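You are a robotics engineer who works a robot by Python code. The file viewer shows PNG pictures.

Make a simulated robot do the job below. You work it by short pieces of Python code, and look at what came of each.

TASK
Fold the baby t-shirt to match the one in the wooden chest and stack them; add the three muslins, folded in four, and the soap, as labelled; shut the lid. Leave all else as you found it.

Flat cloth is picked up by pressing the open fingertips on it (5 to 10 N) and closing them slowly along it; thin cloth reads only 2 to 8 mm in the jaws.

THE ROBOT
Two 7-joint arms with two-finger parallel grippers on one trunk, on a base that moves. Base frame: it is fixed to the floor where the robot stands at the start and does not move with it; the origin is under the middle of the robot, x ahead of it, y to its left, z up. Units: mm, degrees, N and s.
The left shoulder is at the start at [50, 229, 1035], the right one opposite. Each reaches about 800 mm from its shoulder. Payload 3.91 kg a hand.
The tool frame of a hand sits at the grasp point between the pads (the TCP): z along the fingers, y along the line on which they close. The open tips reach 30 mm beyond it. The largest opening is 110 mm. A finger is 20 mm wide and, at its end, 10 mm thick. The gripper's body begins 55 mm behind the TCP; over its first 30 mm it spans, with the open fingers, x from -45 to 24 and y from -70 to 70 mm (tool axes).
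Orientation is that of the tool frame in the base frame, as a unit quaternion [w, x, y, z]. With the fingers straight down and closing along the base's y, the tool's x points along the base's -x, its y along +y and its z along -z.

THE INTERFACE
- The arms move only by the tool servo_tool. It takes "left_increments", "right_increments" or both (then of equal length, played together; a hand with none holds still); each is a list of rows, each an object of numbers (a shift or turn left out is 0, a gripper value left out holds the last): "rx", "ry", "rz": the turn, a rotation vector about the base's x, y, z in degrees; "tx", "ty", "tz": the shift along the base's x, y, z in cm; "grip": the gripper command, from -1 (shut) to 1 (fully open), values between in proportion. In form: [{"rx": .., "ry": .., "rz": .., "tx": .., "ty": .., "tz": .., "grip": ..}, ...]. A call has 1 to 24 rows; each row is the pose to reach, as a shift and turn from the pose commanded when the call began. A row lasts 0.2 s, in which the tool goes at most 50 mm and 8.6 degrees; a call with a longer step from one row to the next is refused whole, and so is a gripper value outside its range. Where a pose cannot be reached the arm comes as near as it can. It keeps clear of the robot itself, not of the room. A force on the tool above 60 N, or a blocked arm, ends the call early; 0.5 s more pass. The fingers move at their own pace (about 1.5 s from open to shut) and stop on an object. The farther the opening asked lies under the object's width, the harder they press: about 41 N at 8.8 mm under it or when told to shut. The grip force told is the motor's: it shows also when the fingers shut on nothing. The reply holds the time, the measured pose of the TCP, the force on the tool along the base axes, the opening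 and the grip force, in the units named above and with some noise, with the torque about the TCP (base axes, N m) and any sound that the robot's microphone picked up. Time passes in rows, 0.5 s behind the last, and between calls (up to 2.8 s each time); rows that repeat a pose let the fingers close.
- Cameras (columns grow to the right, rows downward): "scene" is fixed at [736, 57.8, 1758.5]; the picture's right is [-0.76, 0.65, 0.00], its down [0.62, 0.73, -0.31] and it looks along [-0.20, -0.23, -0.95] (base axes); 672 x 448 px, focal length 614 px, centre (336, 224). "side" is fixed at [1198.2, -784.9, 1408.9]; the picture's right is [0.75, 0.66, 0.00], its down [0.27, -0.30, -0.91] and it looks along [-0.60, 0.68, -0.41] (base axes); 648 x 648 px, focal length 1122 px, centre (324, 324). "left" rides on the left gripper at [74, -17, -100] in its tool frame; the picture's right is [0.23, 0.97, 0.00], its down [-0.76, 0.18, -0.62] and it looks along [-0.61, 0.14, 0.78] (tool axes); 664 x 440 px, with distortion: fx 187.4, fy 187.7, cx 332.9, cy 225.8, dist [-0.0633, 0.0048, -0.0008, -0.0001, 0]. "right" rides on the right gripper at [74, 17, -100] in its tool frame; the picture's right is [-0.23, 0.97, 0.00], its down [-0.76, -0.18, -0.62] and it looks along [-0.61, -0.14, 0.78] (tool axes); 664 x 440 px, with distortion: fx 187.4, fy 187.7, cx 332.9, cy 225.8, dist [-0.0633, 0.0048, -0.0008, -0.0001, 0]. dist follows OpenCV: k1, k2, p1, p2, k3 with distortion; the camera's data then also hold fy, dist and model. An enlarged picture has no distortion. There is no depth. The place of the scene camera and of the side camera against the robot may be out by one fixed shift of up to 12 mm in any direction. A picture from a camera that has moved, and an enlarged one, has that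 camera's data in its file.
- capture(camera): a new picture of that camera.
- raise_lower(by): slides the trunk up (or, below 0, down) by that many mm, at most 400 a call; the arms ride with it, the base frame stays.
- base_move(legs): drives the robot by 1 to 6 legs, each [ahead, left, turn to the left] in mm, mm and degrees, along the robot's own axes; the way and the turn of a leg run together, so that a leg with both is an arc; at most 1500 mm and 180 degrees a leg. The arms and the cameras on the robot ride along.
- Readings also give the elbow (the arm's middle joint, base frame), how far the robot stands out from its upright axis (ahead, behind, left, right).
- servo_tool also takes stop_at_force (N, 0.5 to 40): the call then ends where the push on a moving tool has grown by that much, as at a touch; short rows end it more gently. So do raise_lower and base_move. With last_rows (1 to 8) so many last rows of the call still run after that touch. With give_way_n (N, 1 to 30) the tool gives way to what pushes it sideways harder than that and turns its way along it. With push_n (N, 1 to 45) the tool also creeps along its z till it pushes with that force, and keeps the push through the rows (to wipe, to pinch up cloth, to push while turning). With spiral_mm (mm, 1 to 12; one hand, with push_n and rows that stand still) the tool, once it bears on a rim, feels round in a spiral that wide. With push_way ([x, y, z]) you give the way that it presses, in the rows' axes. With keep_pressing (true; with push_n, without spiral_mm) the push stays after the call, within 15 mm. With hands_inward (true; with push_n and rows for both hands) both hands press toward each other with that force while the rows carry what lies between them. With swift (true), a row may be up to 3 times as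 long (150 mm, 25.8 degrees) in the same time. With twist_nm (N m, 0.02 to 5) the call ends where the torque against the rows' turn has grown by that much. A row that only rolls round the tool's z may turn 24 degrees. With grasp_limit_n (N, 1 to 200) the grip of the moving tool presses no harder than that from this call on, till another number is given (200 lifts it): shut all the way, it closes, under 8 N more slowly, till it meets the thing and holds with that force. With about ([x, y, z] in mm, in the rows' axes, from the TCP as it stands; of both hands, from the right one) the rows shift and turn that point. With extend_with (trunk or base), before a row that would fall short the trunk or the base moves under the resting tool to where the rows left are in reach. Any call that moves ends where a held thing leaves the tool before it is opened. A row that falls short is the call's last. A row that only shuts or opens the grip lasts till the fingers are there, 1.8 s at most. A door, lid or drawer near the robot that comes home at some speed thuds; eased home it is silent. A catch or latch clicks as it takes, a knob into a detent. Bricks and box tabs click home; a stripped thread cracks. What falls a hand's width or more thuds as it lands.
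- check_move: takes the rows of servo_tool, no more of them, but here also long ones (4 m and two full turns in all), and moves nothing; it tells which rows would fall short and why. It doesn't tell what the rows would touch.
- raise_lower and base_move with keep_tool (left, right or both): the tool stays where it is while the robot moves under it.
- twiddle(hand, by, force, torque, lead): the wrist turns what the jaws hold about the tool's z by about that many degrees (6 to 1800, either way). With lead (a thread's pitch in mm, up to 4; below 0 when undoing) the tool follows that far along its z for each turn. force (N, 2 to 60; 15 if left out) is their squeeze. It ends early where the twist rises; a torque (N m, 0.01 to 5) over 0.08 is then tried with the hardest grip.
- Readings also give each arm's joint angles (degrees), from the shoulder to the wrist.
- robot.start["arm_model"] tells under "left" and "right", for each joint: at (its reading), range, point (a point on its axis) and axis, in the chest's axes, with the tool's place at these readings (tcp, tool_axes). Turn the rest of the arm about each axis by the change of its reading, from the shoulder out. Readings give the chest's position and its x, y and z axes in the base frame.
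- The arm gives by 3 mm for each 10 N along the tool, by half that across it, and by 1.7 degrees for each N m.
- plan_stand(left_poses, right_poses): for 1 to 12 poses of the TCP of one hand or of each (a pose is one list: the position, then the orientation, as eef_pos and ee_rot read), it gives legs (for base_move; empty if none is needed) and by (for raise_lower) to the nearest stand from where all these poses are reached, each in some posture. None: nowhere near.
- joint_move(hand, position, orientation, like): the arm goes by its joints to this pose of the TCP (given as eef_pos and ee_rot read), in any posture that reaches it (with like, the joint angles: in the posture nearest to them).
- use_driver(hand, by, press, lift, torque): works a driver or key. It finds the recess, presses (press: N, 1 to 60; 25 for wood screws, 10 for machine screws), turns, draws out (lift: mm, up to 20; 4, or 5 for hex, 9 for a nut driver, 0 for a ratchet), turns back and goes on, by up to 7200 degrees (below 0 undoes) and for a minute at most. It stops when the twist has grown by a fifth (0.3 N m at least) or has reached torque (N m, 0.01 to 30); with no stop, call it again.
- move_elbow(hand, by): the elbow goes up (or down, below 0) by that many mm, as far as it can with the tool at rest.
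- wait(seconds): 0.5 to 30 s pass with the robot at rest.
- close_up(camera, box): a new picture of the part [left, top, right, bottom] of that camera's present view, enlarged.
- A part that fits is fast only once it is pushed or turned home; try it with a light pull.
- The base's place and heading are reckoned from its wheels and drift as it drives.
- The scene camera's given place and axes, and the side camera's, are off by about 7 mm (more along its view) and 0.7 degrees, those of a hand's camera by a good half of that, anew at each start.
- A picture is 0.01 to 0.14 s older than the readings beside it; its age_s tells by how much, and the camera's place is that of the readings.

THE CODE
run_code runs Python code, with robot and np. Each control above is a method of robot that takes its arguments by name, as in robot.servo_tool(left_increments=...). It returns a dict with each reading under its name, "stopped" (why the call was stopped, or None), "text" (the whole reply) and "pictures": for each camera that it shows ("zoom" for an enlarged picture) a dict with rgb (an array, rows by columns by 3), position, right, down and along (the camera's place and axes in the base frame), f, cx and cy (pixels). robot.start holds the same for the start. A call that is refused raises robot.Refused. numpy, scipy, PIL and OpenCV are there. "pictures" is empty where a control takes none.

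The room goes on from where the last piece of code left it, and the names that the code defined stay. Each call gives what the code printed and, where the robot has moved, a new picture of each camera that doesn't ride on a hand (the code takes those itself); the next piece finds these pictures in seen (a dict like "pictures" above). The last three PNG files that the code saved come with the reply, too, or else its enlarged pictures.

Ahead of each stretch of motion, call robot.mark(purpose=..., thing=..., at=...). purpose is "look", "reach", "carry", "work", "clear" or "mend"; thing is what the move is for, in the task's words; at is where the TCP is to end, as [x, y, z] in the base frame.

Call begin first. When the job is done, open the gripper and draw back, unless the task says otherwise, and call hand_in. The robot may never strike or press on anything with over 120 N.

Request:
begin()

```text
The code runs in /workdir/runs/start0.
clock: 0.0
left_eef_pos: [531.0, 260.7, 1052.1]
left_ee_rot: [0.003, 0.003, 1.0, -0.001]
left_wrist_force: [0.0, 0.0, 0.0]
left_moment: [0.0, 0.0, 0.0]
left_width: 110.0
left_gripper_force: 0.1
left_joint angles: [128.5, 34.7, -117.8, 69.7, 120.0, -97.1, 28.9]
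left_elbow: [263.0, 390.8, 1193.2]
right_eef_pos: [363.6, -201.5, 1115.4]
right_ee_rot: [0.0, 0.001, 1.0, -0.004]
right_wrist_force: [0.0, 0.0, 0.0]
right_moment: [0.0, 0.0, 0.0]
right_width: 110.0
right_gripper_force: 0.2
right_joint angles: [152.4, 41.9, -118.7, 102.1, -44.6, 99.1, -128.0]
right_elbow: [171.1, -422.9, 1245.9]
trunk travel left (down, up): [-255.0, 248.0]
robot x, y, heading: [-2.1, 2.0, -0.1]
stands out: [580.0, 300.0, 460.0, 500.0]
chest position: [0.0, 0.2, 1035.2]
chest axes: [[1.0, 0.0, 0.0], [0.0, 1.0, 0.0], [0.0, 0.0, 1.0]]
at 0 s; pictures: scene, side
```

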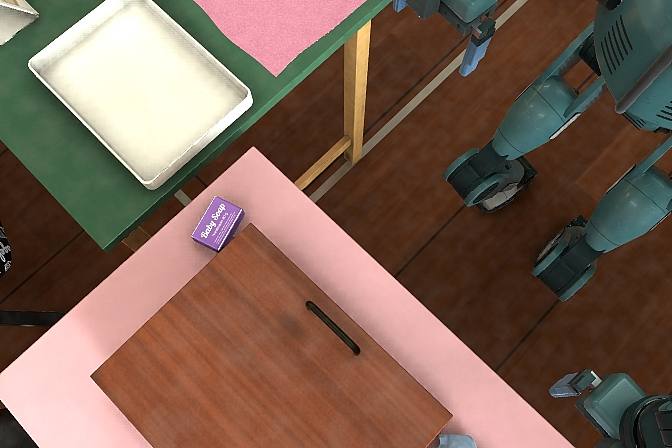

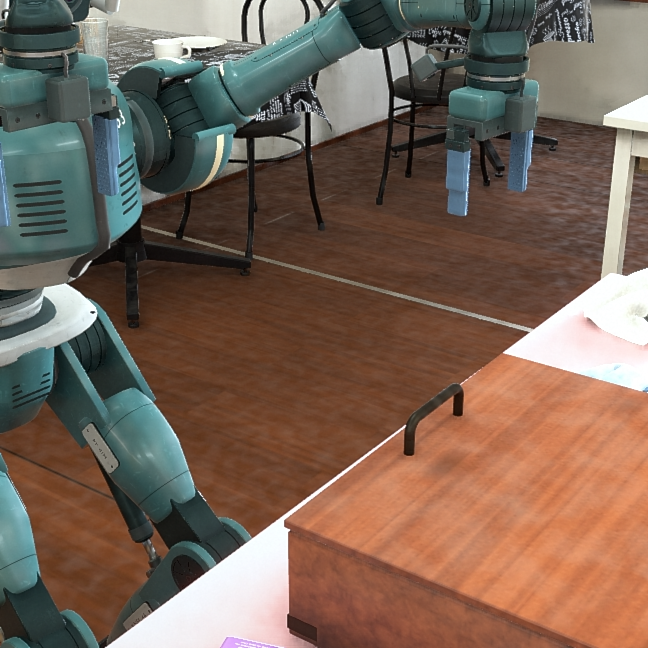

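```python
import json, os
from PIL import Image
print(robot.start.keys())
print({k:v for k,v in robot.start.items() if k not in('pictures','text')})
def save(p,name,scale=1):
    im=Image.fromarray(np.asarray(p['rgb']).astype('uint8'))
    if scale!=1: im=im.resize((int(im.width*scale),int(im.height*scale)),Image.LANCZOS)
    im.save(name)
L=robot.capture(camera='left'); R=robot.capture(camera='right')
print(L['text'])
print({k:v for k,v in L['pictures']['left'].items() if k!='rgb'})
save(L['pictures']['left'],'l.png',2); save(R['pictures']['right'],'r.png',2)
```

```text
dict_keys(['stopped', 'text', 'clock', 'left_eef_pos', 'left_ee_rot', 'left_wrist_force', 'left_moment', 'left_width', 'left_gripper_force', 'left_joint angles', 'left_elbow', 'right_eef_pos', 'right_ee_rot', 'right_wrist_force', 'right_moment', 'right_width', 'right_gripper_force', 'right_joint angles', 'right_elbow', 'trunk travel left (down, up)', 'robot x, y, heading', 'stands out', 'chest position', 'chest axes', 'pictures', 'arm_model'])
{'stopped': None, 'clock': 0.0, 'left_eef_pos': [531.0, 260.7, 1052.1], 'left_ee_rot': [0.003, 0.003, 1.0, -0.001], 'left_wrist_force': [0.0, 0.0, 0.0], 'left_moment': [0.0, 0.0, 0.0], 'left_width': 110.0, 'left_gripper_force': 0.1, 'left_joint angles': [128.5, 34.7, -117.8, 69.7, 120.0, -97.1, 28.9], 'left_elbow': [263.0, 390.8, 1193.2], 'right_eef_pos': [363.6, -201.5, 1115.4], 'right_ee_rot': [0.0, 0.001, 1.0, -0.004], 'right_wrist_force': [0.0, 0.0, 0.0], 'right_moment': [0.0, 0.0, 0.0], 'right_width': 110.0, 'right_gripper_force': 0.2, 'right_joint angles': [152.4, 41.9, -118.7, 102.1, -44.6, 99.1, -128.0], 'right_elbow': [171.1, -422.9, 1245.9], 'trunk travel left (down, up)': [-255.0, 248.0], 'robot x, y, heading': [-2.1, 2.0, -0.1], 'stands out': [580.0,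 300.0, 460.0, 500.0], 'chest position': [0.0, 0.2, 1035.2], 'chest axes': [[1.0, 0.0, 0.0], [0.0, 1.0, 0.0], [0.0, 0.0, 1.0]], 'arm_model': {'left': {'at': [128.55, 34.67, -117.76, 69.68, 120.03, -97.12, 28.92], 'range': [[-66.0, 170.0], [-23.0, 147.0], [-147.0, 147.0], [2.0, 144.0], [-164.0, 164.0], [-115.0, 115.0], [-172.0, 172.0]], 'point': [[50.0, 164.6, 0.0], [50.0, 229.0, 0.0], [109.8, 281.9, 47.7], [263.1, 390.8, 157.9], [353.4, 360.0, 180.3], [529.8, 261.0, 207.0], [530.2, 261.0, 152.0]], 'axis': [[0.0, -1.0, 0.0], [-0.6231, 0.0, 0.7821], [-0.6432, -0.5689, -0.5125], [0.3441, 0.3831, -0.8572], [-0.8648, 0.4849, -0.1305], [-0.4888, -0.8724, -0.0023], [-0.0068, 0.0012, 1.0]], 'slides': [False, False, False, False, False, False, False], 'tcp': [531.1, 260.8, 17.0], 'tool_axes': [[-1.0, 0.006, -0.0068], [0.006, 1.0, -0.0011], [0.0068, -0.0012, -1.0]]}, 'right': {'at': [152.38, 41.89, -118.67, 102.06, -44.63, 99.14, -128.02], 'range': [[-66.0, 170.0], [-23.0, 147.0], [-147.0, 147.0], [2.0, 144.0], [-164.0, 164.0], [-115.0, 115.0], [-172.0, 172.0]], 'point': [[50.0, -164.6, 0.0], [50.0, -229.0, 0.0], [82.1, -291.1, 61.3], [170.9, -422.9, 210.4], [239.1, -358.5, 239.2], [363.3, -199.8, 270.2], [363.3, -200.2, 215.2]], 'axis': [[0.0, -1.0, 0.0], [0.886, 0.0, -0.4636], [0.3451, -0.6677, 0.6596], [-0.6289, 0.3572, 0.6906], [0.6092, 0.7783, 0.1522], [-0.787, 0.617, -0.0053], [0.0, -0.0086, -1.0]], 'slides': [False, False, False, False, False, False, False], 'tcp': [363.3, -201.4, 80.2], 'tool_axes': [[-1.0, 0.0013, 0.0], [0.0013, 1.0, -0.0086], [0.0, -0.0086, -1.0]]}}}
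taken
{'position': array([ 456.8,  245. , 1150.8]), 'right': array([-0.2229,  0.9749, -0.0021]), 'down': array([0.7569, 0.1744, 0.6298]), 'along': array([ 0.6143,  0.1388, -0.7767]), 'f': 187.4, 'cx': 332.9, 'cy': 225.8, 'fy': 187.7, 'dist': array([-0.0633,  0.0048, -0.0008, -0.0001,  0.    ]), 'model': 'radial', 'age_s': 0.068}
at 0 s; pictures: l.png, r.png
```

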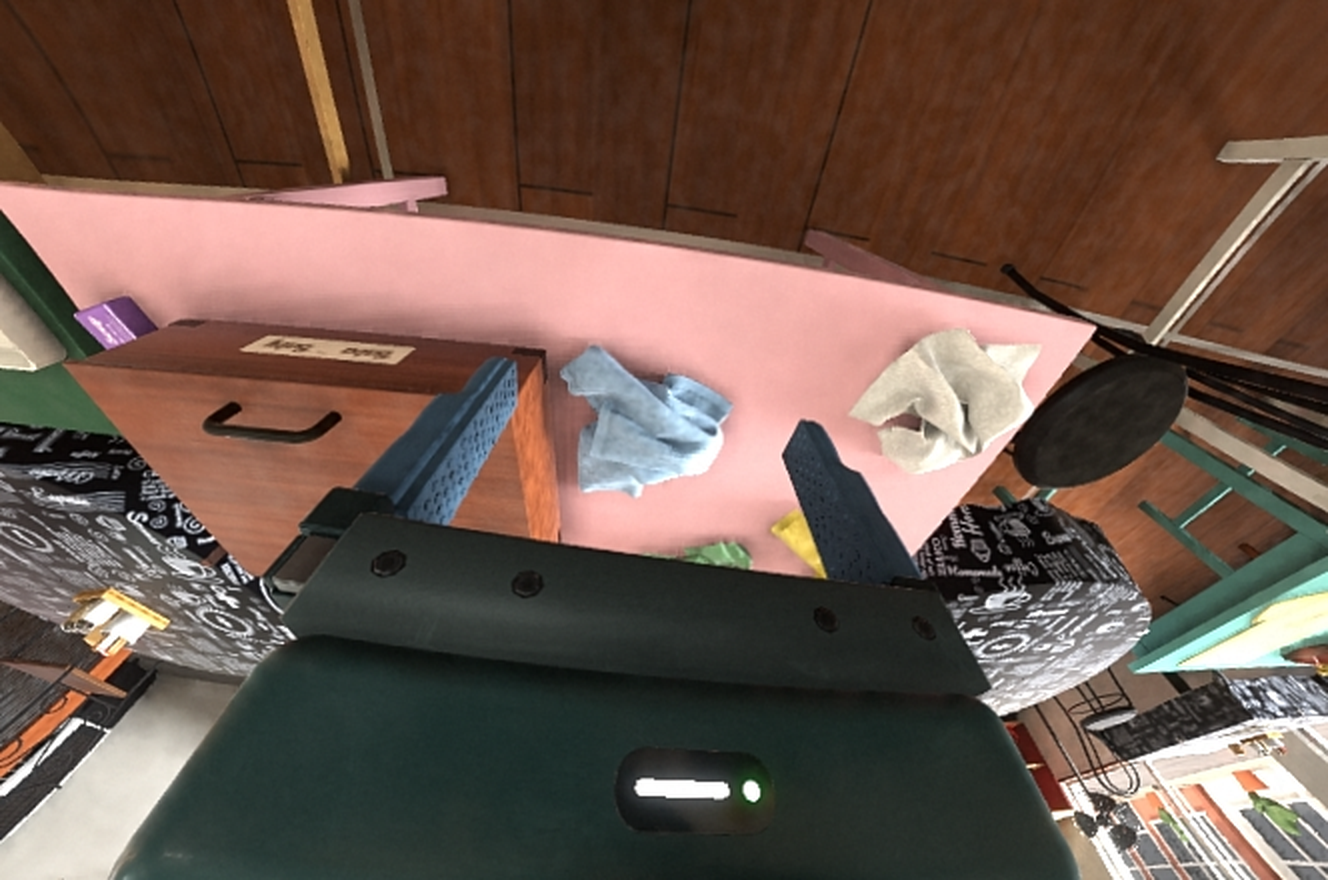

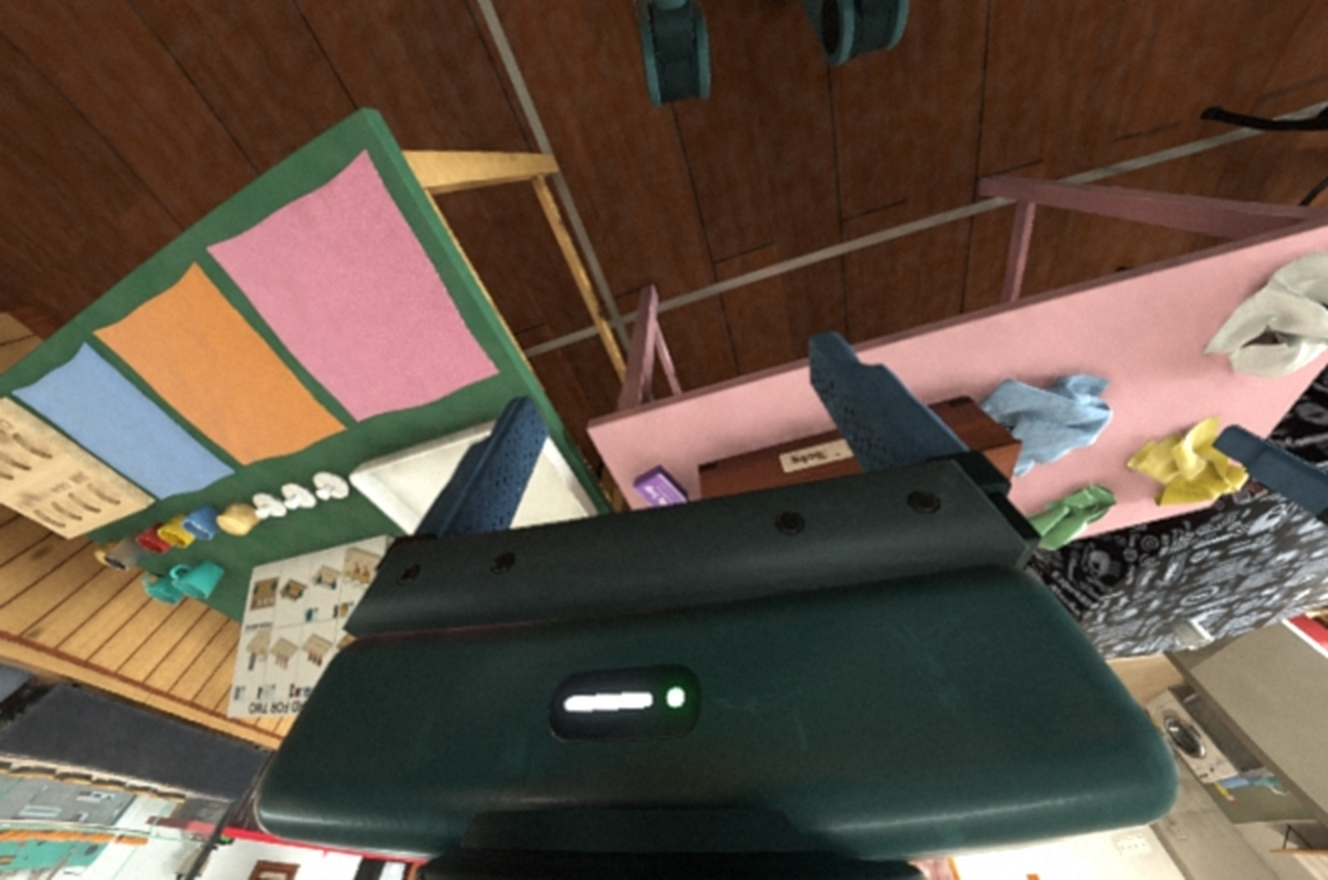

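```python
import cv2
from scipy.spatial.transform import Rotation as Rot
def cam(name):
    return robot.capture(camera=name)['pictures'][name]
def ray(p,u,v):
    if 'dist' in p and p['dist'] is not None:
        K=np.array([[p['f'],0,p['cx']],[0,p.get('fy',p['f']),p['cy']],[0,0,1.]])
        xy=cv2.undistortPointsIter(np.array([[[u,v]]],float),K,np.array(p['dist'],float),None,None,(cv2.TERM_CRITERIA_COUNT|cv2.TERM_CRITERIA_EPS,100,1e-9))[0,0]
    else:
        xy=[(u-p['cx'])/p['f'],(v-p['cy'])/p.get('fy',p['f'])]
    d=xy[0]*np.array(p['right'])+xy[1]*np.array(p['down'])+np.array(p['along'])
    return np.array(p['position'],float),d/np.linalg.norm(d)
def onz(p,u,v,z):
    o,d=ray(p,u,v); return o+d*(z-o[2])/d[2]
def proj(p,P):
    P=np.asarray(P,float); q=P-np.array(p['position'])
    x=q@np.array(p['right']);y=q@np.array(p['down']);z=q@np.array(p['along'])
    z=np.where(z<1e-3,1e-3,z)
    x=x/z;y=y/z
    if 'dist' in p and p['dist'] is not None:
        k1,k2,p1,p2,k3=p['dist']; r2=x*x+y*y
        bad=r2>6.5
        f=1+k1*r2+k2*r2*r2+k3*r2**3
        x,y=x*f+2*p1*x*y+p2*(r2+2*x*x), y*f+p1*(r2+2*y*y)+2*p2*x*y
        x=np.where(bad,1e3,x)
    return np.stack([p['f']*x+p['cx'],p.get('fy',p['f'])*y+p['cy']],-1)
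def tri(obs):
    A=np.zeros((3,3));b=np.zeros(3);rs=[]
    for p,u,v in obs:
        o,d=ray(p,u,v);M=np.eye(3)-np.outer(d,d);A+=M;b+=M@o;rs.append((o,M))
    X=np.linalg.solve(A,b)
    return X.round(1),[round(float(np.linalg.norm(M@(X-o))),1) for o,M in rs]
def ortho(p,z,x0,x1,y0,y1,s=1.5,grid=50,name=None):
    # up=+x, left=+y
    H=int((x1-x0)*s);W=int((y1-y0)*s)
    xs=x1-(np.arange(H)+.5)/s; ys=y1-(np.arange(W)+.5)/s
    X,Y=np.meshgrid(xs,ys,indexing='ij')
    uv=proj(p,np.stack([X,Y,np.full_like(X,z)],-1)).astype('float32')
    im=cv2.remap(np.asarray(p['rgb']).astype('uint8'),uv[...,0],uv[...,1],cv2.INTER_CUBIC)
    if grid:
        ov=im.copy()
        for x in range(int(np.ceil(x0/grid))*grid,int(x1)+1,grid):
            r=int((x1-x)*s); cv2.line(ov,(0,r),(W,r),(0,0,0),1)
        for y in range(int(np.ceil(y0/grid))*grid,int(y1)+1,grid):
            c=int((y1-y)*s); cv2.line(ov,(c,0),(c,H),(0,0,0),1)
        im=cv2.addWeighted(ov,.25,im,.75,0)
        for x in range(int(np.ceil(x0/grid))*grid,int(x1)+1,grid):
            r=int((x1-x)*s); cv2.putText(im,str(x),(2,r-2),0,.42,(255,0,0),1,cv2.LINE_AA)
        for y in range(int(np.ceil(y0/grid))*grid,int(y1)+1,grid):
            c=int((y1-y)*s); cv2.putText(im,str(y),(c+2,12),0,.42,(255,0,0),1,cv2.LINE_AA)
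    if name: Image.fromarray(im).save(name)
    return im
L0=L['pictures']['left'];R0=R['pictures']['right'];S0=robot.start['pictures']['scene'];D0=robot.start['pictures']['side']
print('table corner',tri([(S0,253,147),(R0,588/2,426/2)]))
print('lid corner near right',tri([(S0,251,223),(D0,285,522),(L0,65/2,362/2)]))
print('lid corner near left',tri([(S0,452,415),(D0,504,353)]))
print('handle',tri([(S0,309,303),(D0,411,420)]),tri([(S0,357,351),(D0,458,387)]))
z=robot.close_up(camera='left',box=[110,150,230,200])
save(z['pictures']['zoom'],'a.png')
z=robot.close_up(camera='left',box=[260,150,400,260])
save(z['pictures']['zoom'],'b.png')
z=robot.close_up(camera='right',box=[470,110,664,290])
save(z['pictures']['zoom'],'c.png')
```

```text
table corner (array([ 554.1, -367.6,  791.4]), [9.4, 9.4])
lid corner near right (array([ 665.2, -231.9,  897.8]), [13.9, 5.4, 11.2])
lid corner near left (array([616.9, 156.2, 890.7]), [5.9, 5.9])
handle (array([670.1, -79.8, 926.3]), [6.3, 6.3]) (array([660.2,  10. , 920.6]), [4.3, 4.3])
at 0 s; pictures: a.png, b.png, c.png
```

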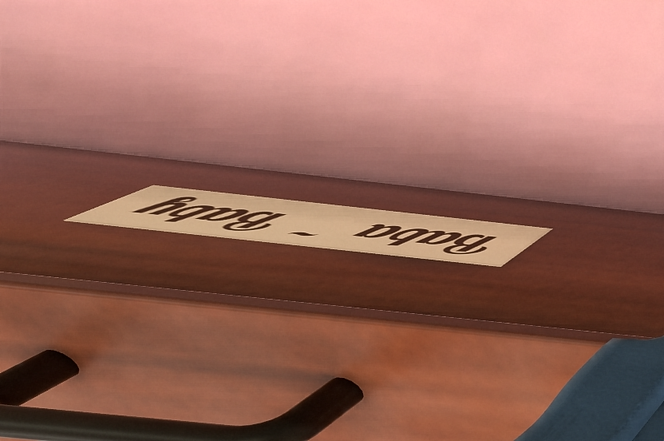

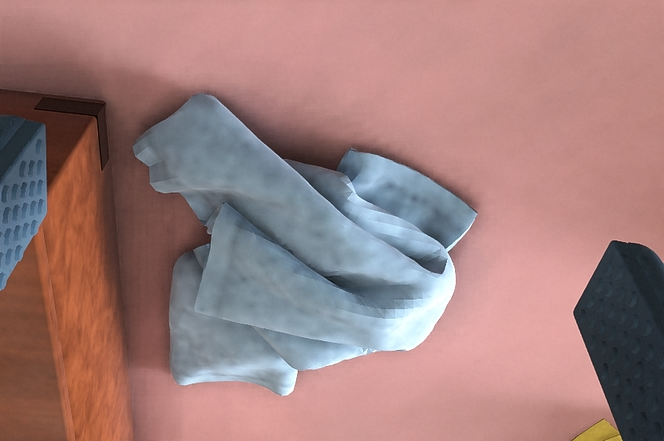

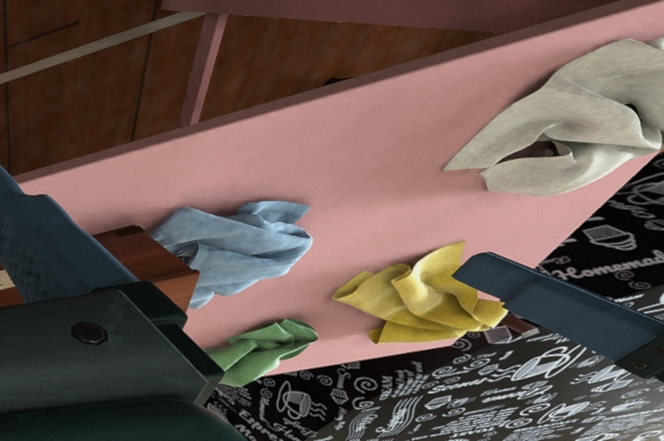

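```python
print('tbl',tri([(L0,1094/2,325/2),(D0,607,275)]))
print('white tip',tri([(L0,850/2,412/2),(R0,1205/2,351/2)]))
print('yellow tip',tri([(L0,770/2,530/2),(R0,1127/2,464/2)]))
print('blue',tri([(L0,732/2,406/2),(R0,1109/2,380/2)]))
print('chest bottom near left',tri([(L0,545/2,350/2),(R0,968/2,397/2)]))
print('chest bottom near right',tri([(L0,178/2,321/2),(R0,700/2,464/2),(D0,288,628)]))
ortho(L0,790,400,1300,-450,1100,s=0.9,grid=100,name='a.png')
ortho(R0,790,400,1300,-450,1100,s=0.9,grid=100,name='b.png')
ortho(S0,790,400,1300,-450,1100,s=0.9,grid=100,name='c.png');
```

```text
tbl (array([470.9, 698.7, 788.4]), [9.0, 9.0])
white tip (array([641.9, 523.6, 764.1]), [7.6, 7.6])
yellow tip (array([844.5, 496.7, 782.6]), [12.6, 12.6])
blue (array([655.8, 372.7, 778. ]), [10.5, 10.5])
chest bottom near left (array([633.1, 160.4, 784.9]), [8.2, 8.2])
chest bottom near right (array([ 670.3, -226.8,  788.2]), [14.0, 12.9, 5.5])
at 0 s; pictures: a.png, b.png, c.png
```

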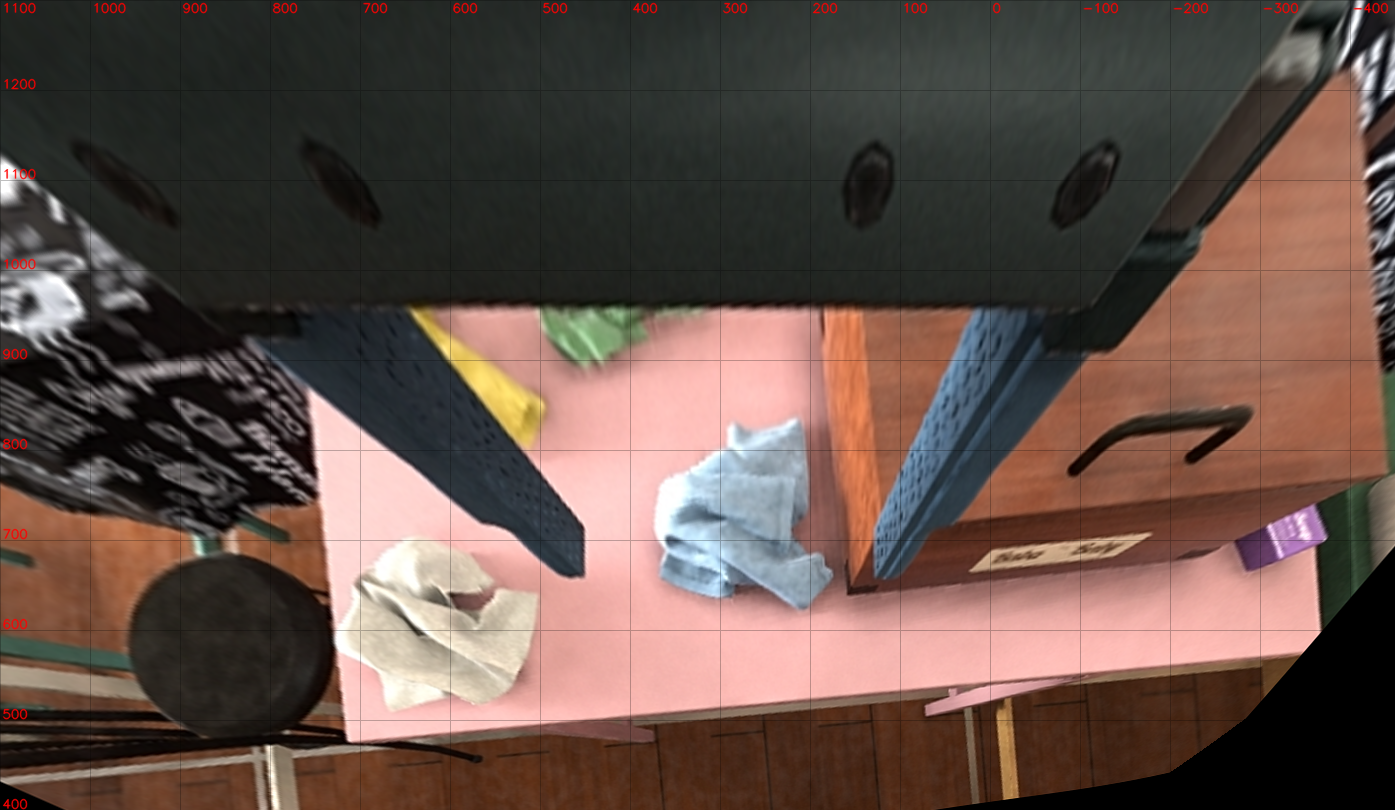

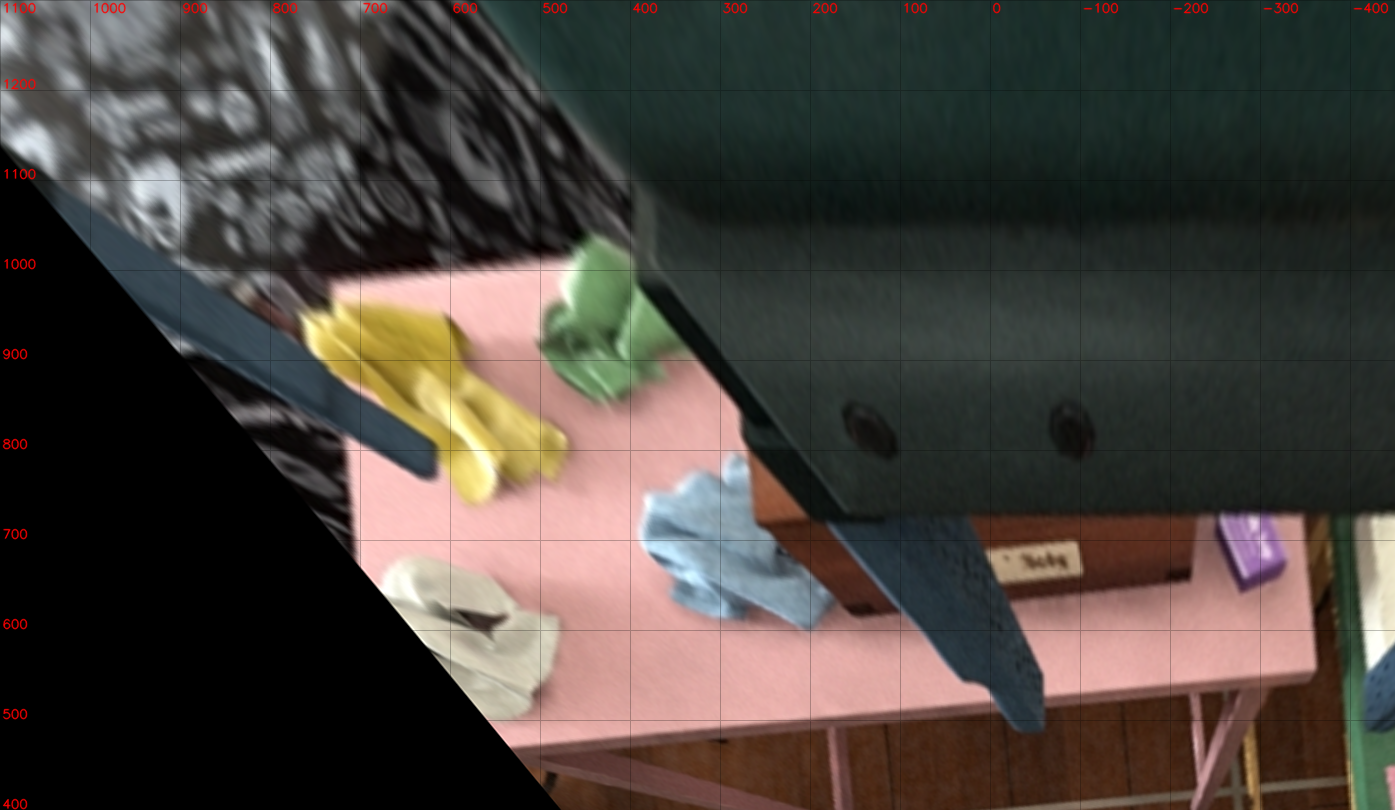

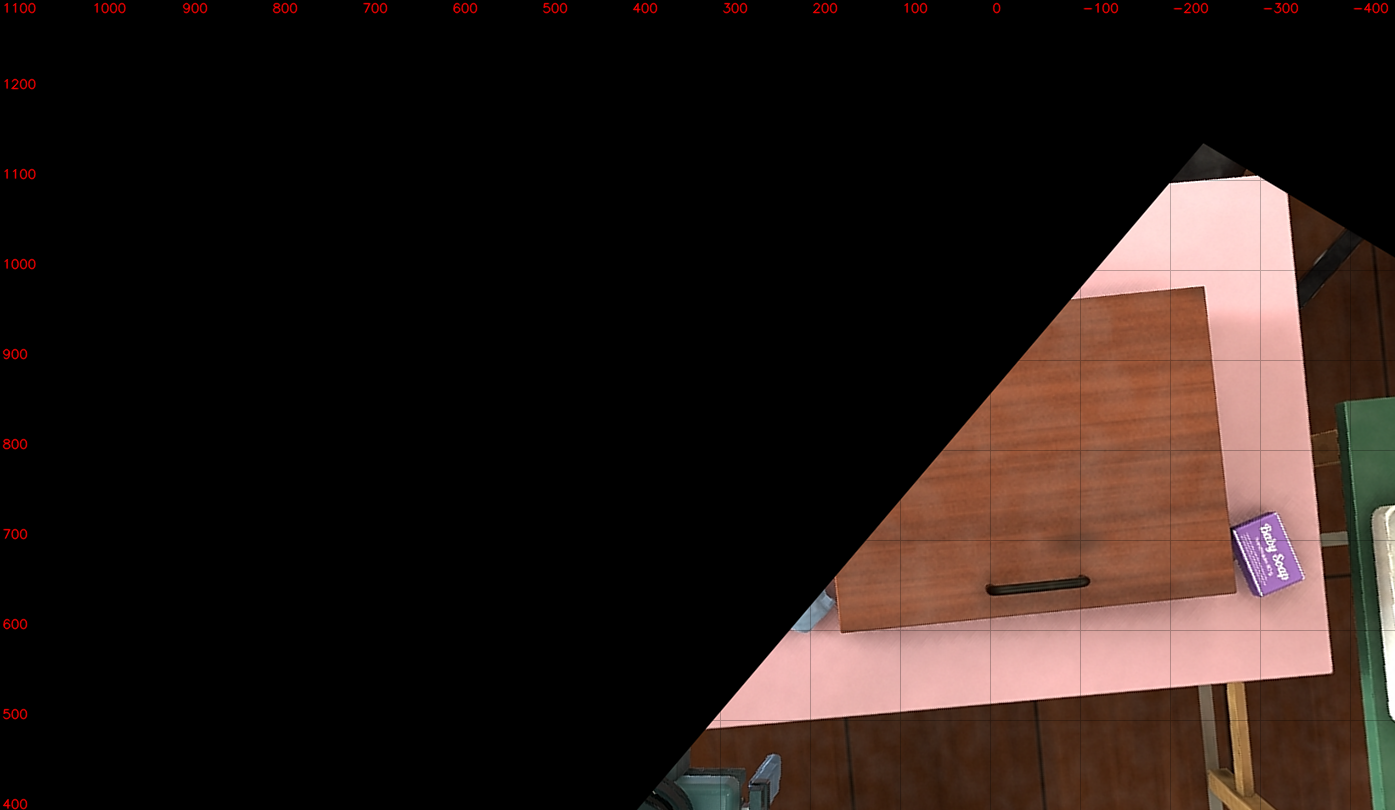

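```python
for n,(u,v,z) in dict(footR=(443,178,80),footL=(531,272,80),kneeR=(497,142,300),kneeL=(588,235,300),torso=(596,30,950),torso2=(625,115,950)).items(): print(n,onz(S0,u,v,z).round())
def ony(p,u,v,y):
    o,d=ray(p,u,v); return o+d*(y-o[1])/d[1]
for n,(u,v,y) in dict(torso=(140,200,30),waist=(97,310,50),hip=(155,395,150),knee=(190,470,150),foot=(248,535,150)).items(): print(n,ony(D0,u,v,y).round())
z=robot.close_up(camera='side',box=[380,360,500,480]);save(z['pictures']['zoom'],'a.png');Z1=z['pictures']['zoom']
z=robot.close_up(camera='side',box=[220,430,648,648]);save(z['pictures']['zoom'],'b.png')
z=robot.close_up(camera='scene',box=[180,180,400,380]);save(z['pictures']['zoom'],'c.png');Z2=z['pictures']['zoom']
print(Z1['rgb'].shape,Z2['rgb'].shape)
```

```text
footR [  55. -257.   80.]
footL [ 62. 109.  80.]
kneeR [ -33. -198.  300.]
kneeL [-25. 128. 300.]
torso [  59. -120.  950.]
torso2 [136.   7. 950.]
torso [ 186.   30. 1000.]
waist [ 54.  50. 814.]
hip [ 40. 150. 642.]
knee [109. 150. 541.]
foot [227. 150. 481.]
(648, 648, 3) (448, 672, 3)
at 0 s; pictures: a.png, b.png, c.png
```

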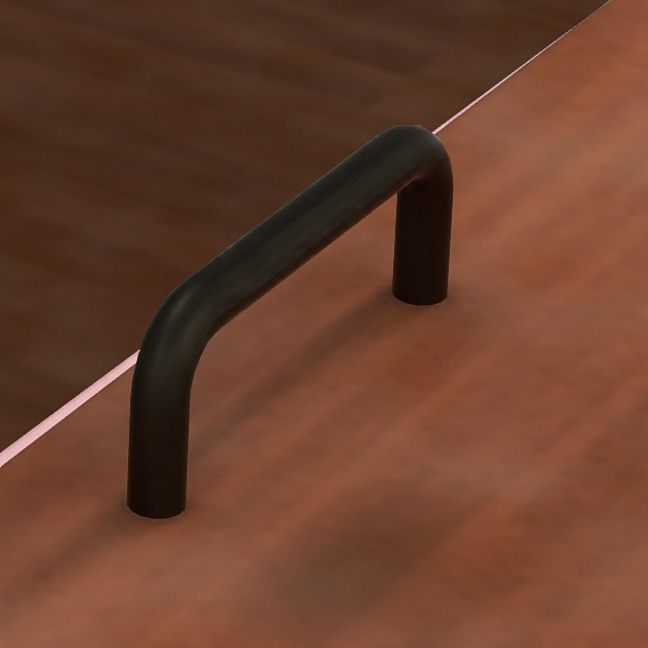

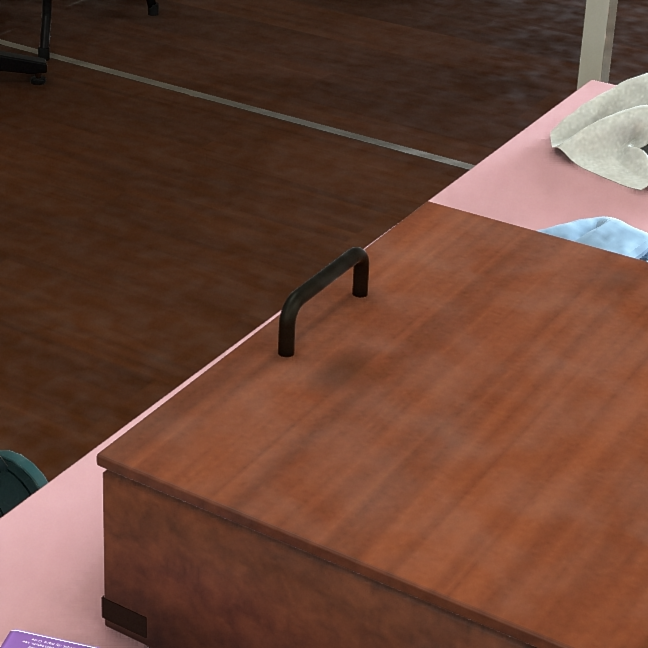

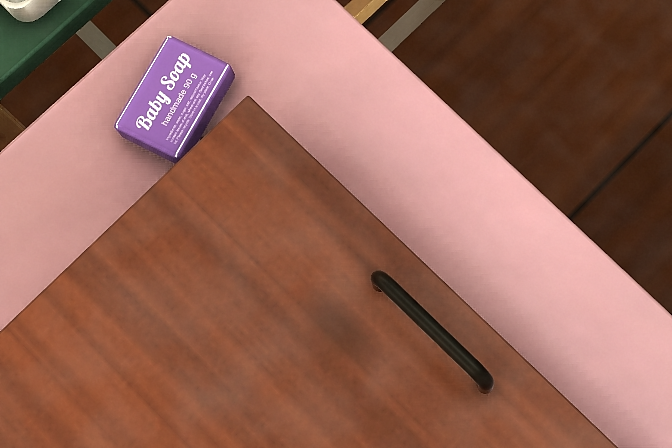

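```python
print('post R foot',tri([(Z1,157,510),(Z2,379,287)]))
print('bar R',tri([(Z1,185,300),(Z2,381,278)]),'bar L',tri([(Z1,410,140),(Z2,486,381)]))
for u,v in [(157,510),(420,298)]: print(onz(Z1,u,v,890))
for n,(u,v) in dict(pinkfootR=(650,292),pinkfootL=(985,186),greenfoot=(548,165)).items(): print(n,onz(R0,u/2,v/2,0).round())
for n,(u,v) in dict(pinkfootR=(443,186),pinkfootL=(808,240),greenfoot=(340,172)).items(): print(n,onz(L0,u/2,v/2,0).round())
print('green corner',onz(R0,365/2,108/2,740))
AM=robot.start['arm_model']
def fk(h,q,full=False):
    m=AM[h];T=np.eye(4);pts=[];axs=[]
    for i in range(7):
        a=np.array(m['axis'][i]);a=a/np.linalg.norm(a);p=np.array(m['point'][i])
        pts.append(T[:3,:3]@p+T[:3,3]);axs.append(T[:3,:3]@a)
        Ri=Rot.from_rotvec(a*np.radians(q[i]-m['at'][i])).as_matrix()
        Ti=np.eye(4);Ti[:3,:3]=Ri;Ti[:3,3]=p-Ri@p;T=T@Ti
    P=T[:3,:3]@np.array(m['tcp'])+T[:3,3];Rm=T[:3,:3]@np.array(m['tool_axes']).T
    return (P,Rm,np.array(pts),np.array(axs)) if full else (P,Rm)
def q2R(q): return Rot.from_quat([q[1],q[2],q[3],q[0]])
def R2q(r):
    q=r.as_quat(); return [float(q[3]),float(q[0]),float(q[1]),float(q[2])]
DOWN=Rot.from_matrix(np.diag([-1.,1,-1]))
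def RZ(a): return Rot.from_euler('z',a,degrees=True)
def RY(a): return Rot.from_euler('y',a,degrees=True)
def RX(a): return Rot.from_euler('x',a,degrees=True)
def ori(yaw=0,pitch=0,roll=0):
    # roll about tool axis first (as a turn about +z), then lean the fingers forward by pitch, then yaw
    return RZ(yaw)*RY(-pitch)*RZ(roll)*DOWN
ST=dict(robot.start)
def upd(r):
    for k,v in r.items():
        if k not in('pictures',): ST[k]=v
    return r
def pose(h): return np.array(ST[h+'_eef_pos'],float),q2R(ST[h+'_ee_rot'])
def mkrow(P0,R0_,P,R_,g=None):
    rv=(R_*R0_.inv()).as_rotvec(degrees=True);d=(np.array(P)-P0)/10
    r=dict(rx=float(rv[0]),ry=float(rv[1]),rz=float(rv[2]),tx=float(d[0]),ty=float(d[1]),tz=float(d[2]))
    if g is not None: r['grip']=float(np.clip(g,-1,1))
    return r
def G(w): return w/55.-1
def chk(h,poses,base=None,trunk=0):
    # poses: list of (P,R); base=(x,y,heading) pretends another stand
    P0,R0_=pose(h);rows=[]
    bx,by,bh=ST['robot x, y, heading']
    for P,R_ in poses:
        P=np.array(P,float)
        if base is not None:
            Q=RZ(bh-base[2]);P=Q.apply(P-np.array([base[0],base[1],0]))+np.array([bx,by,0]);R_=Q*R_
        rows.append(mkrow(P0,R0_,P-np.array([0,0,trunk]),R_))
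    return robot.check_move(**{h+'_increments':rows})['text']
YAW=5.5
U=RZ(YAW).apply([1,0,0]);V=RZ(YAW).apply([0,1,0]);W=np.array([0,0,1.])
BAR=np.array([664,-36,924.]);HINGE=BAR+276*U-40*W
def barpos(th): return HINGE+Rot.from_rotvec(V*np.radians(th)).apply(BAR-HINGE)
def lidpose(th,e,roll,off=12):
    R_=ori(YAW,90-e,roll); return barpos(th)-off*R_.apply([0,0,1]),R_
for roll in (90,-90):
    ps=[lidpose(t,e,roll) for t,e in [(0,60),(25,60),(50,62),(75,72),(95,85),(108,97)]]
    print(roll,robot.plan_stand(right_poses=[list(map(float,p))+R2q(r) for p,r in ps])['text'])
    print(roll,robot.plan_stand(left_poses=[list(map(float,p))+R2q(r) for p,r in ps])['text'])
```

```text
post R foot (array([670.8, -80.4, 891.3]), [5.5, 5.5])
bar R (array([670.7, -76.8, 929.9]), [6.9, 6.9]) bar L (array([659.1,   8.9, 921.7]), [3.8, 3.8])
[674.99705549 -77.00796516 890.        ]
[665.15500952  12.55916804 890.        ]
pinkfootR [ 604. -316.    0.]
pinkfootL [513. 668.   0.]
greenfoot [ 220. -497.    0.]
pinkfootR [ 631. -313.    0.]
pinkfootL [546. 667.   0.]
greenfoot [ 645. -587.    0.]
green corner [ 165.96714323 -465.93355661  740.        ]
90 legs: None
by: None
90 legs: None
by: None
-90 legs: None
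by: None
-90 legs: None
by: None
at 0 s; pictures: scene, side
```

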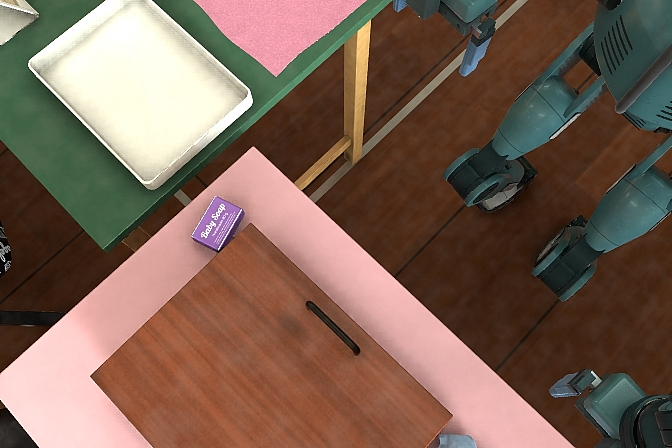

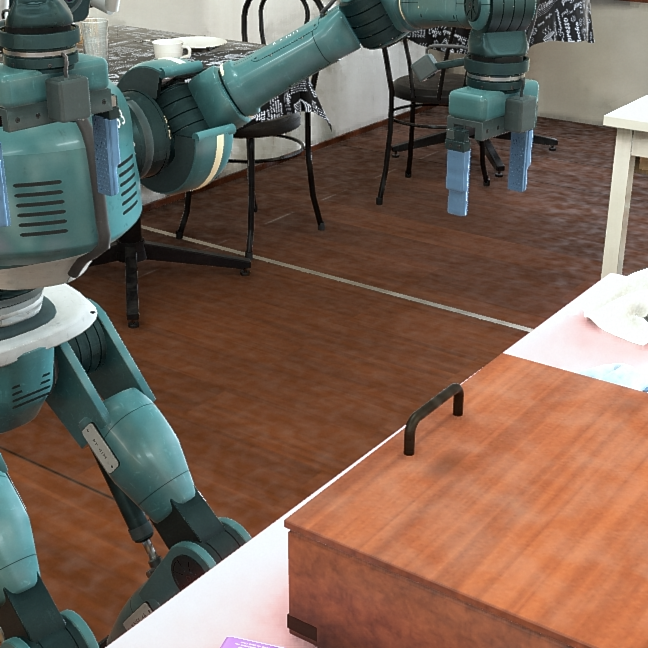

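```python
def PS(h,ps): return robot.plan_stand(**{h+'_poses':[list(map(float,p))+R2q(r) for p,r in ps]})['text'].split('at 0')[0].replace('\n',' ')
for seq in ([(0,60),(50,62),(75,70)],[(0,60),(50,62),(75,70),(90,75)],[(0,60),(50,62),(75,70),(100,82)],[(0,60),(50,62),(75,70),(105,87)]):
    ps=[lidpose(t,e,90) for t,e in seq]
    print(seq[-1],PS('right',ps),PS('left',ps))
for x in (900,950,1000,1030):
    print(x,PS('right',[([x,300,815],ori(5,0,0))]))
for roll in (90,-90):
  for base in [(330,100,35),(330,130,25),(360,170,5)]:
    ps=[lidpose(t,e,roll) for t,e in [(0,60),(25,60),(50,62),(75,72),(95,85),(108,97)]]
    print(roll,base,chk('right',ps,base,200).split('at 0 s')[0])
```

```text
(75, 70) legs: [[300.0, 0.0, 0.0], [0.0, 0.0, 15.0]] by: 200.0 legs: [[300.0, -75.0, 0.0], [0.0, 0.0, -15.0]] by: 200.0
(90, 75) legs: [[300.0, 0.0, 0.0], [0.0, 0.0, 15.0]] by: 200.0 legs: [[300.0, -150.0, 0.0], [0.0, 0.0, -15.0]] by: 200.0
(100, 82) legs: [[300.0, 150.0, 0.0], [0.0, 0.0, 90.0]] by: 100.0 legs: [[225.0, 75.0, 0.0], [0.0, 0.0, -60.0]] by: 200.0
(105, 87) legs: None by: None legs: [[300.0, 225.0, 0.0], [0.0, 0.0, -90.0]] by: 100.0
900 legs: [[300.0, 300.0, 0.0], [0.0, 0.0, 30.0]] by: 0.0
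950 legs: [[300.0, 150.0, 0.0], [0.0, 0.0, 60.0]] by: 0.0
1000 legs: [[300.0, 225.0, 0.0], [0.0, 0.0, 60.0]] by: 0.0
1030 legs: [[300.0, 225.0, 0.0], [0.0, 0.0, 90.0]] by: 0.0
90 (330, 100, 35) right hand would fall short: row 1, 2, 3, 4, 5, 6 (row 1: joint 4 at its end (1 is at the shoulder); short by 240.0 mm and 37.0 degrees; another posture of the arm reaches the last pose; with extend_with the robot looks for a place from which the rows are in reach)
90 (330, 130, 25) right hand would fall short: row 1, 2, 3, 4, 5, 6 (row 1: joint 4 at its end (1 is at the shoulder); short by 220.0 mm and 40.0 degrees; no clear posture reaches the last pose from here; it does with the base 100.0 mm ahead and 0.0 to the left; it does with the tool turned by [-10.0, -28.0, 0.0] degrees about the base axes; with extend_with the robot looks for a place from which the rows are in reach)
90 (360, 170, 5) right hand would fall short: row 1, 2, 3, 4, 5, 6 (row 1: joint 4 at its end (1 is at the shoulder); short by 186.0 mm and 45.0 degrees; no clear posture reaches the last pose from here; it does with the base 100.0 mm ahead and 0.0 to the left; it does with the tool turned by [0.0, -30.0, 0.0] degrees about the base axes; with extend_with the robot looks for a place from which the rows are in reach)
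-90 (330, 100, 35) right hand would fall short: row 1, 2, 3 (row 1: joint 4 at its end (1 is at the shoulder); short by 258.0 mm and 73.0 degrees; another posture of the arm reaches the last pose; with extend_with the robot looks for a place from which the rows are in reach)
-90 (330, 130, 25) right hand would fall short: row 1, 2, 3, 6 (row 1: joint 4 at its end (1 is at the shoulder); short by 233.0 mm and 63.0 degrees; no clear posture reaches the last pose from here; it does with the base 100.0 mm ahead and 0.0 to the left; it does with the tool turned by [13.0, -27.0, -3.0] degrees about the base axes; with extend_with the robot looks for a place from which the rows are in reach)
-90 (360, 170, 5) right hand would fall short: row 1, 2, 3, 6 (row 1: joint 4 at its end (1 is at the shoulder); short by 188.0 mm and 44.0 degrees; no clear posture reaches the last pose from here; it does with the base 100.0 mm ahead and 0.0 to the left; it does with the tool turned by [0.0, -30.0, 0.0] degrees about the base axes; with extend_with the robot looks for a place from which the rows are in reach)
at 0 s; pictures: scene, side
```

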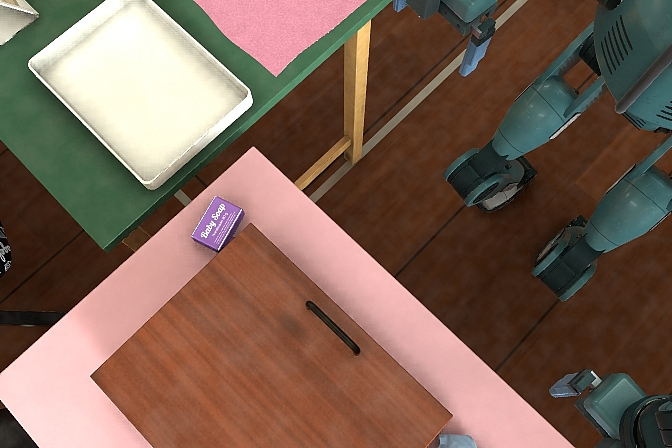

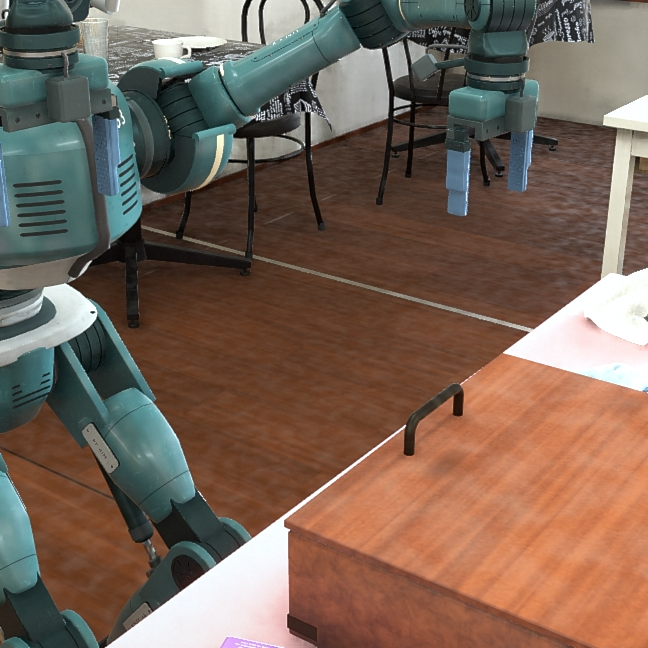

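```python
print('kneeL',tri([(S0,533,270),(R0,850/2,60/2)]),tri([(S0,533,270),(D0,248,535)]))
print('kneeR',tri([(S0,445,178),(R0,655/2,103/2)]))
print('thighL',tri([(S0,635,190),(D0,135,425)]))
def tochest(P,R_,base,zc):
    Q=RZ(-base[2]);return Q.apply(np.array(P,float)-np.array([base[0],base[1],zc])),(Q*R_).as_matrix()
def ik(h,P,Rm,q,it=60):
    rg=np.array(AM[h]['range']);q=np.array(q,float);mid=rg.mean(1);hw=(rg[:,1]-rg[:,0])/2
    for k in range(it):
        p,r,pts,axs=fk(h,q,True)
        e=np.r_[(P-p)/200,Rot.from_matrix(Rm@r.T).as_rotvec()]
        J=np.vstack([np.cross(axs,p-pts).T/200,axs.T])
        Ji=J.T@np.linalg.inv(J@J.T+1e-3*np.eye(6))
        u=(q-mid)/hw
        dq=Ji@e+(np.eye(7)-np.linalg.pinv(J)@J)@(-0.1*u**5)*(k<it*.6)
        m=np.abs(dq).max()
        if m>.3: dq*=.3/m
        q=np.clip(q+np.degrees(dq),rg[:,0],rg[:,1])
        if np.linalg.norm(e)<1e-3 and k>4: break
    p,r=fk(h,q)
    return q,np.linalg.norm(P-p),np.degrees(np.linalg.norm(Rot.from_matrix(Rm@r.T).as_rotvec()))
def lidpose(th,e,roll,t=0,off=12):
    R_=RZ(YAW)*RY(e-90)*RX(t)*RZ(roll)*DOWN; return barpos(th)-off*R_.apply([0,0,1]),R_
seq=[(0,60,-15),(15,58,-15),(30,56,-15),(45,56,-10),(60,60,-5),(75,68,0),(90,78,-10),(100,84,-20),(108,91,-25)]
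for base in [(310,250,30),(310,300,30),(310,200,30),(310,300,40)]:
  for roll in (90,-90):
    ps=[lidpose(a,e,roll,t) for a,e,t in seq]
    q=ST['right_joint angles'];out=[]
    P0,R00=pose('right');P0c,R0c=tochest(P0,R00,(0,0,0),1035)
    P1,R1=tochest(*ps[0],base,1275)
    for s in np.linspace(0,1,8):
        q,a,b=ik('right',P0c+(P1-P0c)*s,(Rot.from_rotvec(s*Rot.from_matrix(R1@R0c.T).as_rotvec())*Rot.from_matrix(R0c)).as_matrix(),q)
    for P,R_ in ps:
        q,a,b=ik('right',*tochest(P,R_,base,1275),q);out.append((round(a),round(b)))
        if len(out) in(1,9): out.append(q.round().tolist())
    print(base,roll,out)
    print('   ',chk('right',ps,base,240).split('at 0 s')[0])
```

```text
kneeL (array([221.6,  95.3, 491.1]), [1.0, 1.0]) (array([250.2, 104.3, 522.5]), [18.2, 18.2])
kneeR (array([ 209. , -184.6,  464.7]), [2.8, 2.8])
thighL (array([  4.1, 118.8, 598.9]), [16.4, 16.4])
(310, 250, 30) 90 [(74, 24), [-16.0, 102.0, -62.0, 144.0, -164.0, 75.0, -144.0], (97, 20), (111, 14), (35, 4), (87, 19), (74, 19), (113, 28), (162, 33), [-51.0, 147.0, -39.0, 74.0, -164.0, -51.0, -97.0], (177, 27)]
    right hand would fall short: row 1, 2, 3, 4, 5, 6, 7, 8, 9 (row 1: joint 4 at its end (1 is at the shoulder); short by 297.0 mm and 40.0 degrees; another posture of the arm reaches the last pose; with extend_with the robot looks for a place from which the rows are in reach)
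(310, 250, 30) -90 [(72, 23), [21.0, 101.0, -95.0, 144.0, -164.0, 74.0, 28.0], (90, 16), (103, 14), (30, 4), (0, 0), (0, 0), (0, 0), (0, 0), [76.0, 59.0, -53.0, 65.0, -130.0, 111.0, -72.0], (0, 0)]
    right hand would fall short: row 1, 2, 3, 4, 5 (row 1: joint 4 at its end (1 is at the shoulder); short by 329.0 mm and 77.0 degrees; another posture of the arm reaches the last pose; with extend_with the robot looks for a place from which the rows are in reach)
(310, 300, 30) 90 [(61, 24), [71.0, 121.0, -138.0, 144.0, -164.0, 59.0, -172.0], (56, 18), (64, 8), (10, 2), (70, 13), (59, 12), (98, 20), (141, 25), [-52.0, 147.0, -44.0, 71.0, -164.0, -51.0, -105.0], (125, 18)]
    right hand would fall short: row 1, 2, 3, 4, 5, 6, 7, 8, 9 (row 1: joint 4 at its end (1 is at the shoulder); short by 324.0 mm and 41.0 degrees; another posture of the arm reaches the last pose; with extend_with the robot looks for a place from which the rows are in reach)
(310, 300, 30) -90 [(22, 7), [101.0, 147.0, -146.0, 142.0, -164.0, 56.0, -40.0], (47, 6), (60, 8), (0, 0), (0, 0), (0, 0), (0, 0), (0, 0), [73.0, 64.0, -48.0, 64.0, -131.0, 109.0, -78.0], (0, 0)]
    right hand would fall short: row 1, 2, 3, 4, 5 (row 1: joint 4 at its end (1 is at the shoulder); short by 353.0 mm and 78.0 degrees; another posture of the arm reaches the last pose; with extend_with the robot looks for a place from which the rows are in reach)
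(310, 200, 30) 90 [(57, 17), [15.0, 90.0, -83.0, 144.0, -164.0, 86.0, -156.0], (104, 16), (131, 18), (57, 7), (22, 27), (0, 52), (0, 59), (0, 66), [-61.0, 127.0, 51.0, 65.0, -88.0, 89.0, -172.0], (107, 94)]
    right hand would fall short: row 1, 2, 3, 4, 5, 6, 7, 8, 9 (row 1: joint 4 at its end (1 is at the shoulder); short by 270.0 mm and 37.0 degrees; another posture of the arm reaches the last pose; with extend_with the robot looks for a place from which the rows are in reach)
(310, 200, 30) -90 [(57, 17), [15.0, 90.0, -83.0, 144.0, -164.0, 86.0, 24.0], (103, 16), (122, 17), (50, 7), (0, 0), (0, 0), (0, 0), (0, 0), [-50.0, 136.0, 24.0, 65.0, -69.0, 77.0, -61.0], (17, 2)]
    right hand would fall short: row 1, 2, 3, 4, 5 (row 1: joint 4 at its end (1 is at the shoulder); short by 306.0 mm and 76.0 degrees; another posture of the arm reaches the last pose; with extend_with the robot looks for a place from which the rows are in reach)
(310, 300, 40) 90 [(68, 33), [75.0, 142.0, -146.0, 144.0, -164.0, 52.0, -172.0], (53, 26), (41, 7), (59, 9), (87, 14), (56, 9), (68, 11), (84, 12), [-48.0, 147.0, -55.0, 75.0, -164.0, -49.0, -113.0], (53, 7)]
    right hand would fall short: row 1, 2, 3, 4, 5, 6, 7, 8, 9 (row 1: joint 4 at its end (1 is at the shoulder); short by 381.0 mm and 39.0 degrees; another posture of the arm reaches the last pose; with extend_with the robot looks for a place from which the rows are in reach)
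(310, 300, 40) -90 [(51, 13), [86.0, 147.0, -144.0, 141.0, -164.0, 46.0, -28.0], (28, 6), (40, 3), (45, 7), (0, 0), (0, 0), (0, 0), (0, 0), [-15.0, 110.0, 0.0, 72.0, -87.0, 83.0, -68.0], (0, 0)]
    right hand would fall short: row 1, 2, 3, 4, 5 (row 1: joint 4 at its end (1 is at the shoulder); short by 409.0 mm and 90.0 degrees; another posture of the arm reaches the last pose; with extend_with the robot looks for a place from which the rows are in reach)
at 0 s; pictures: scene, side
```

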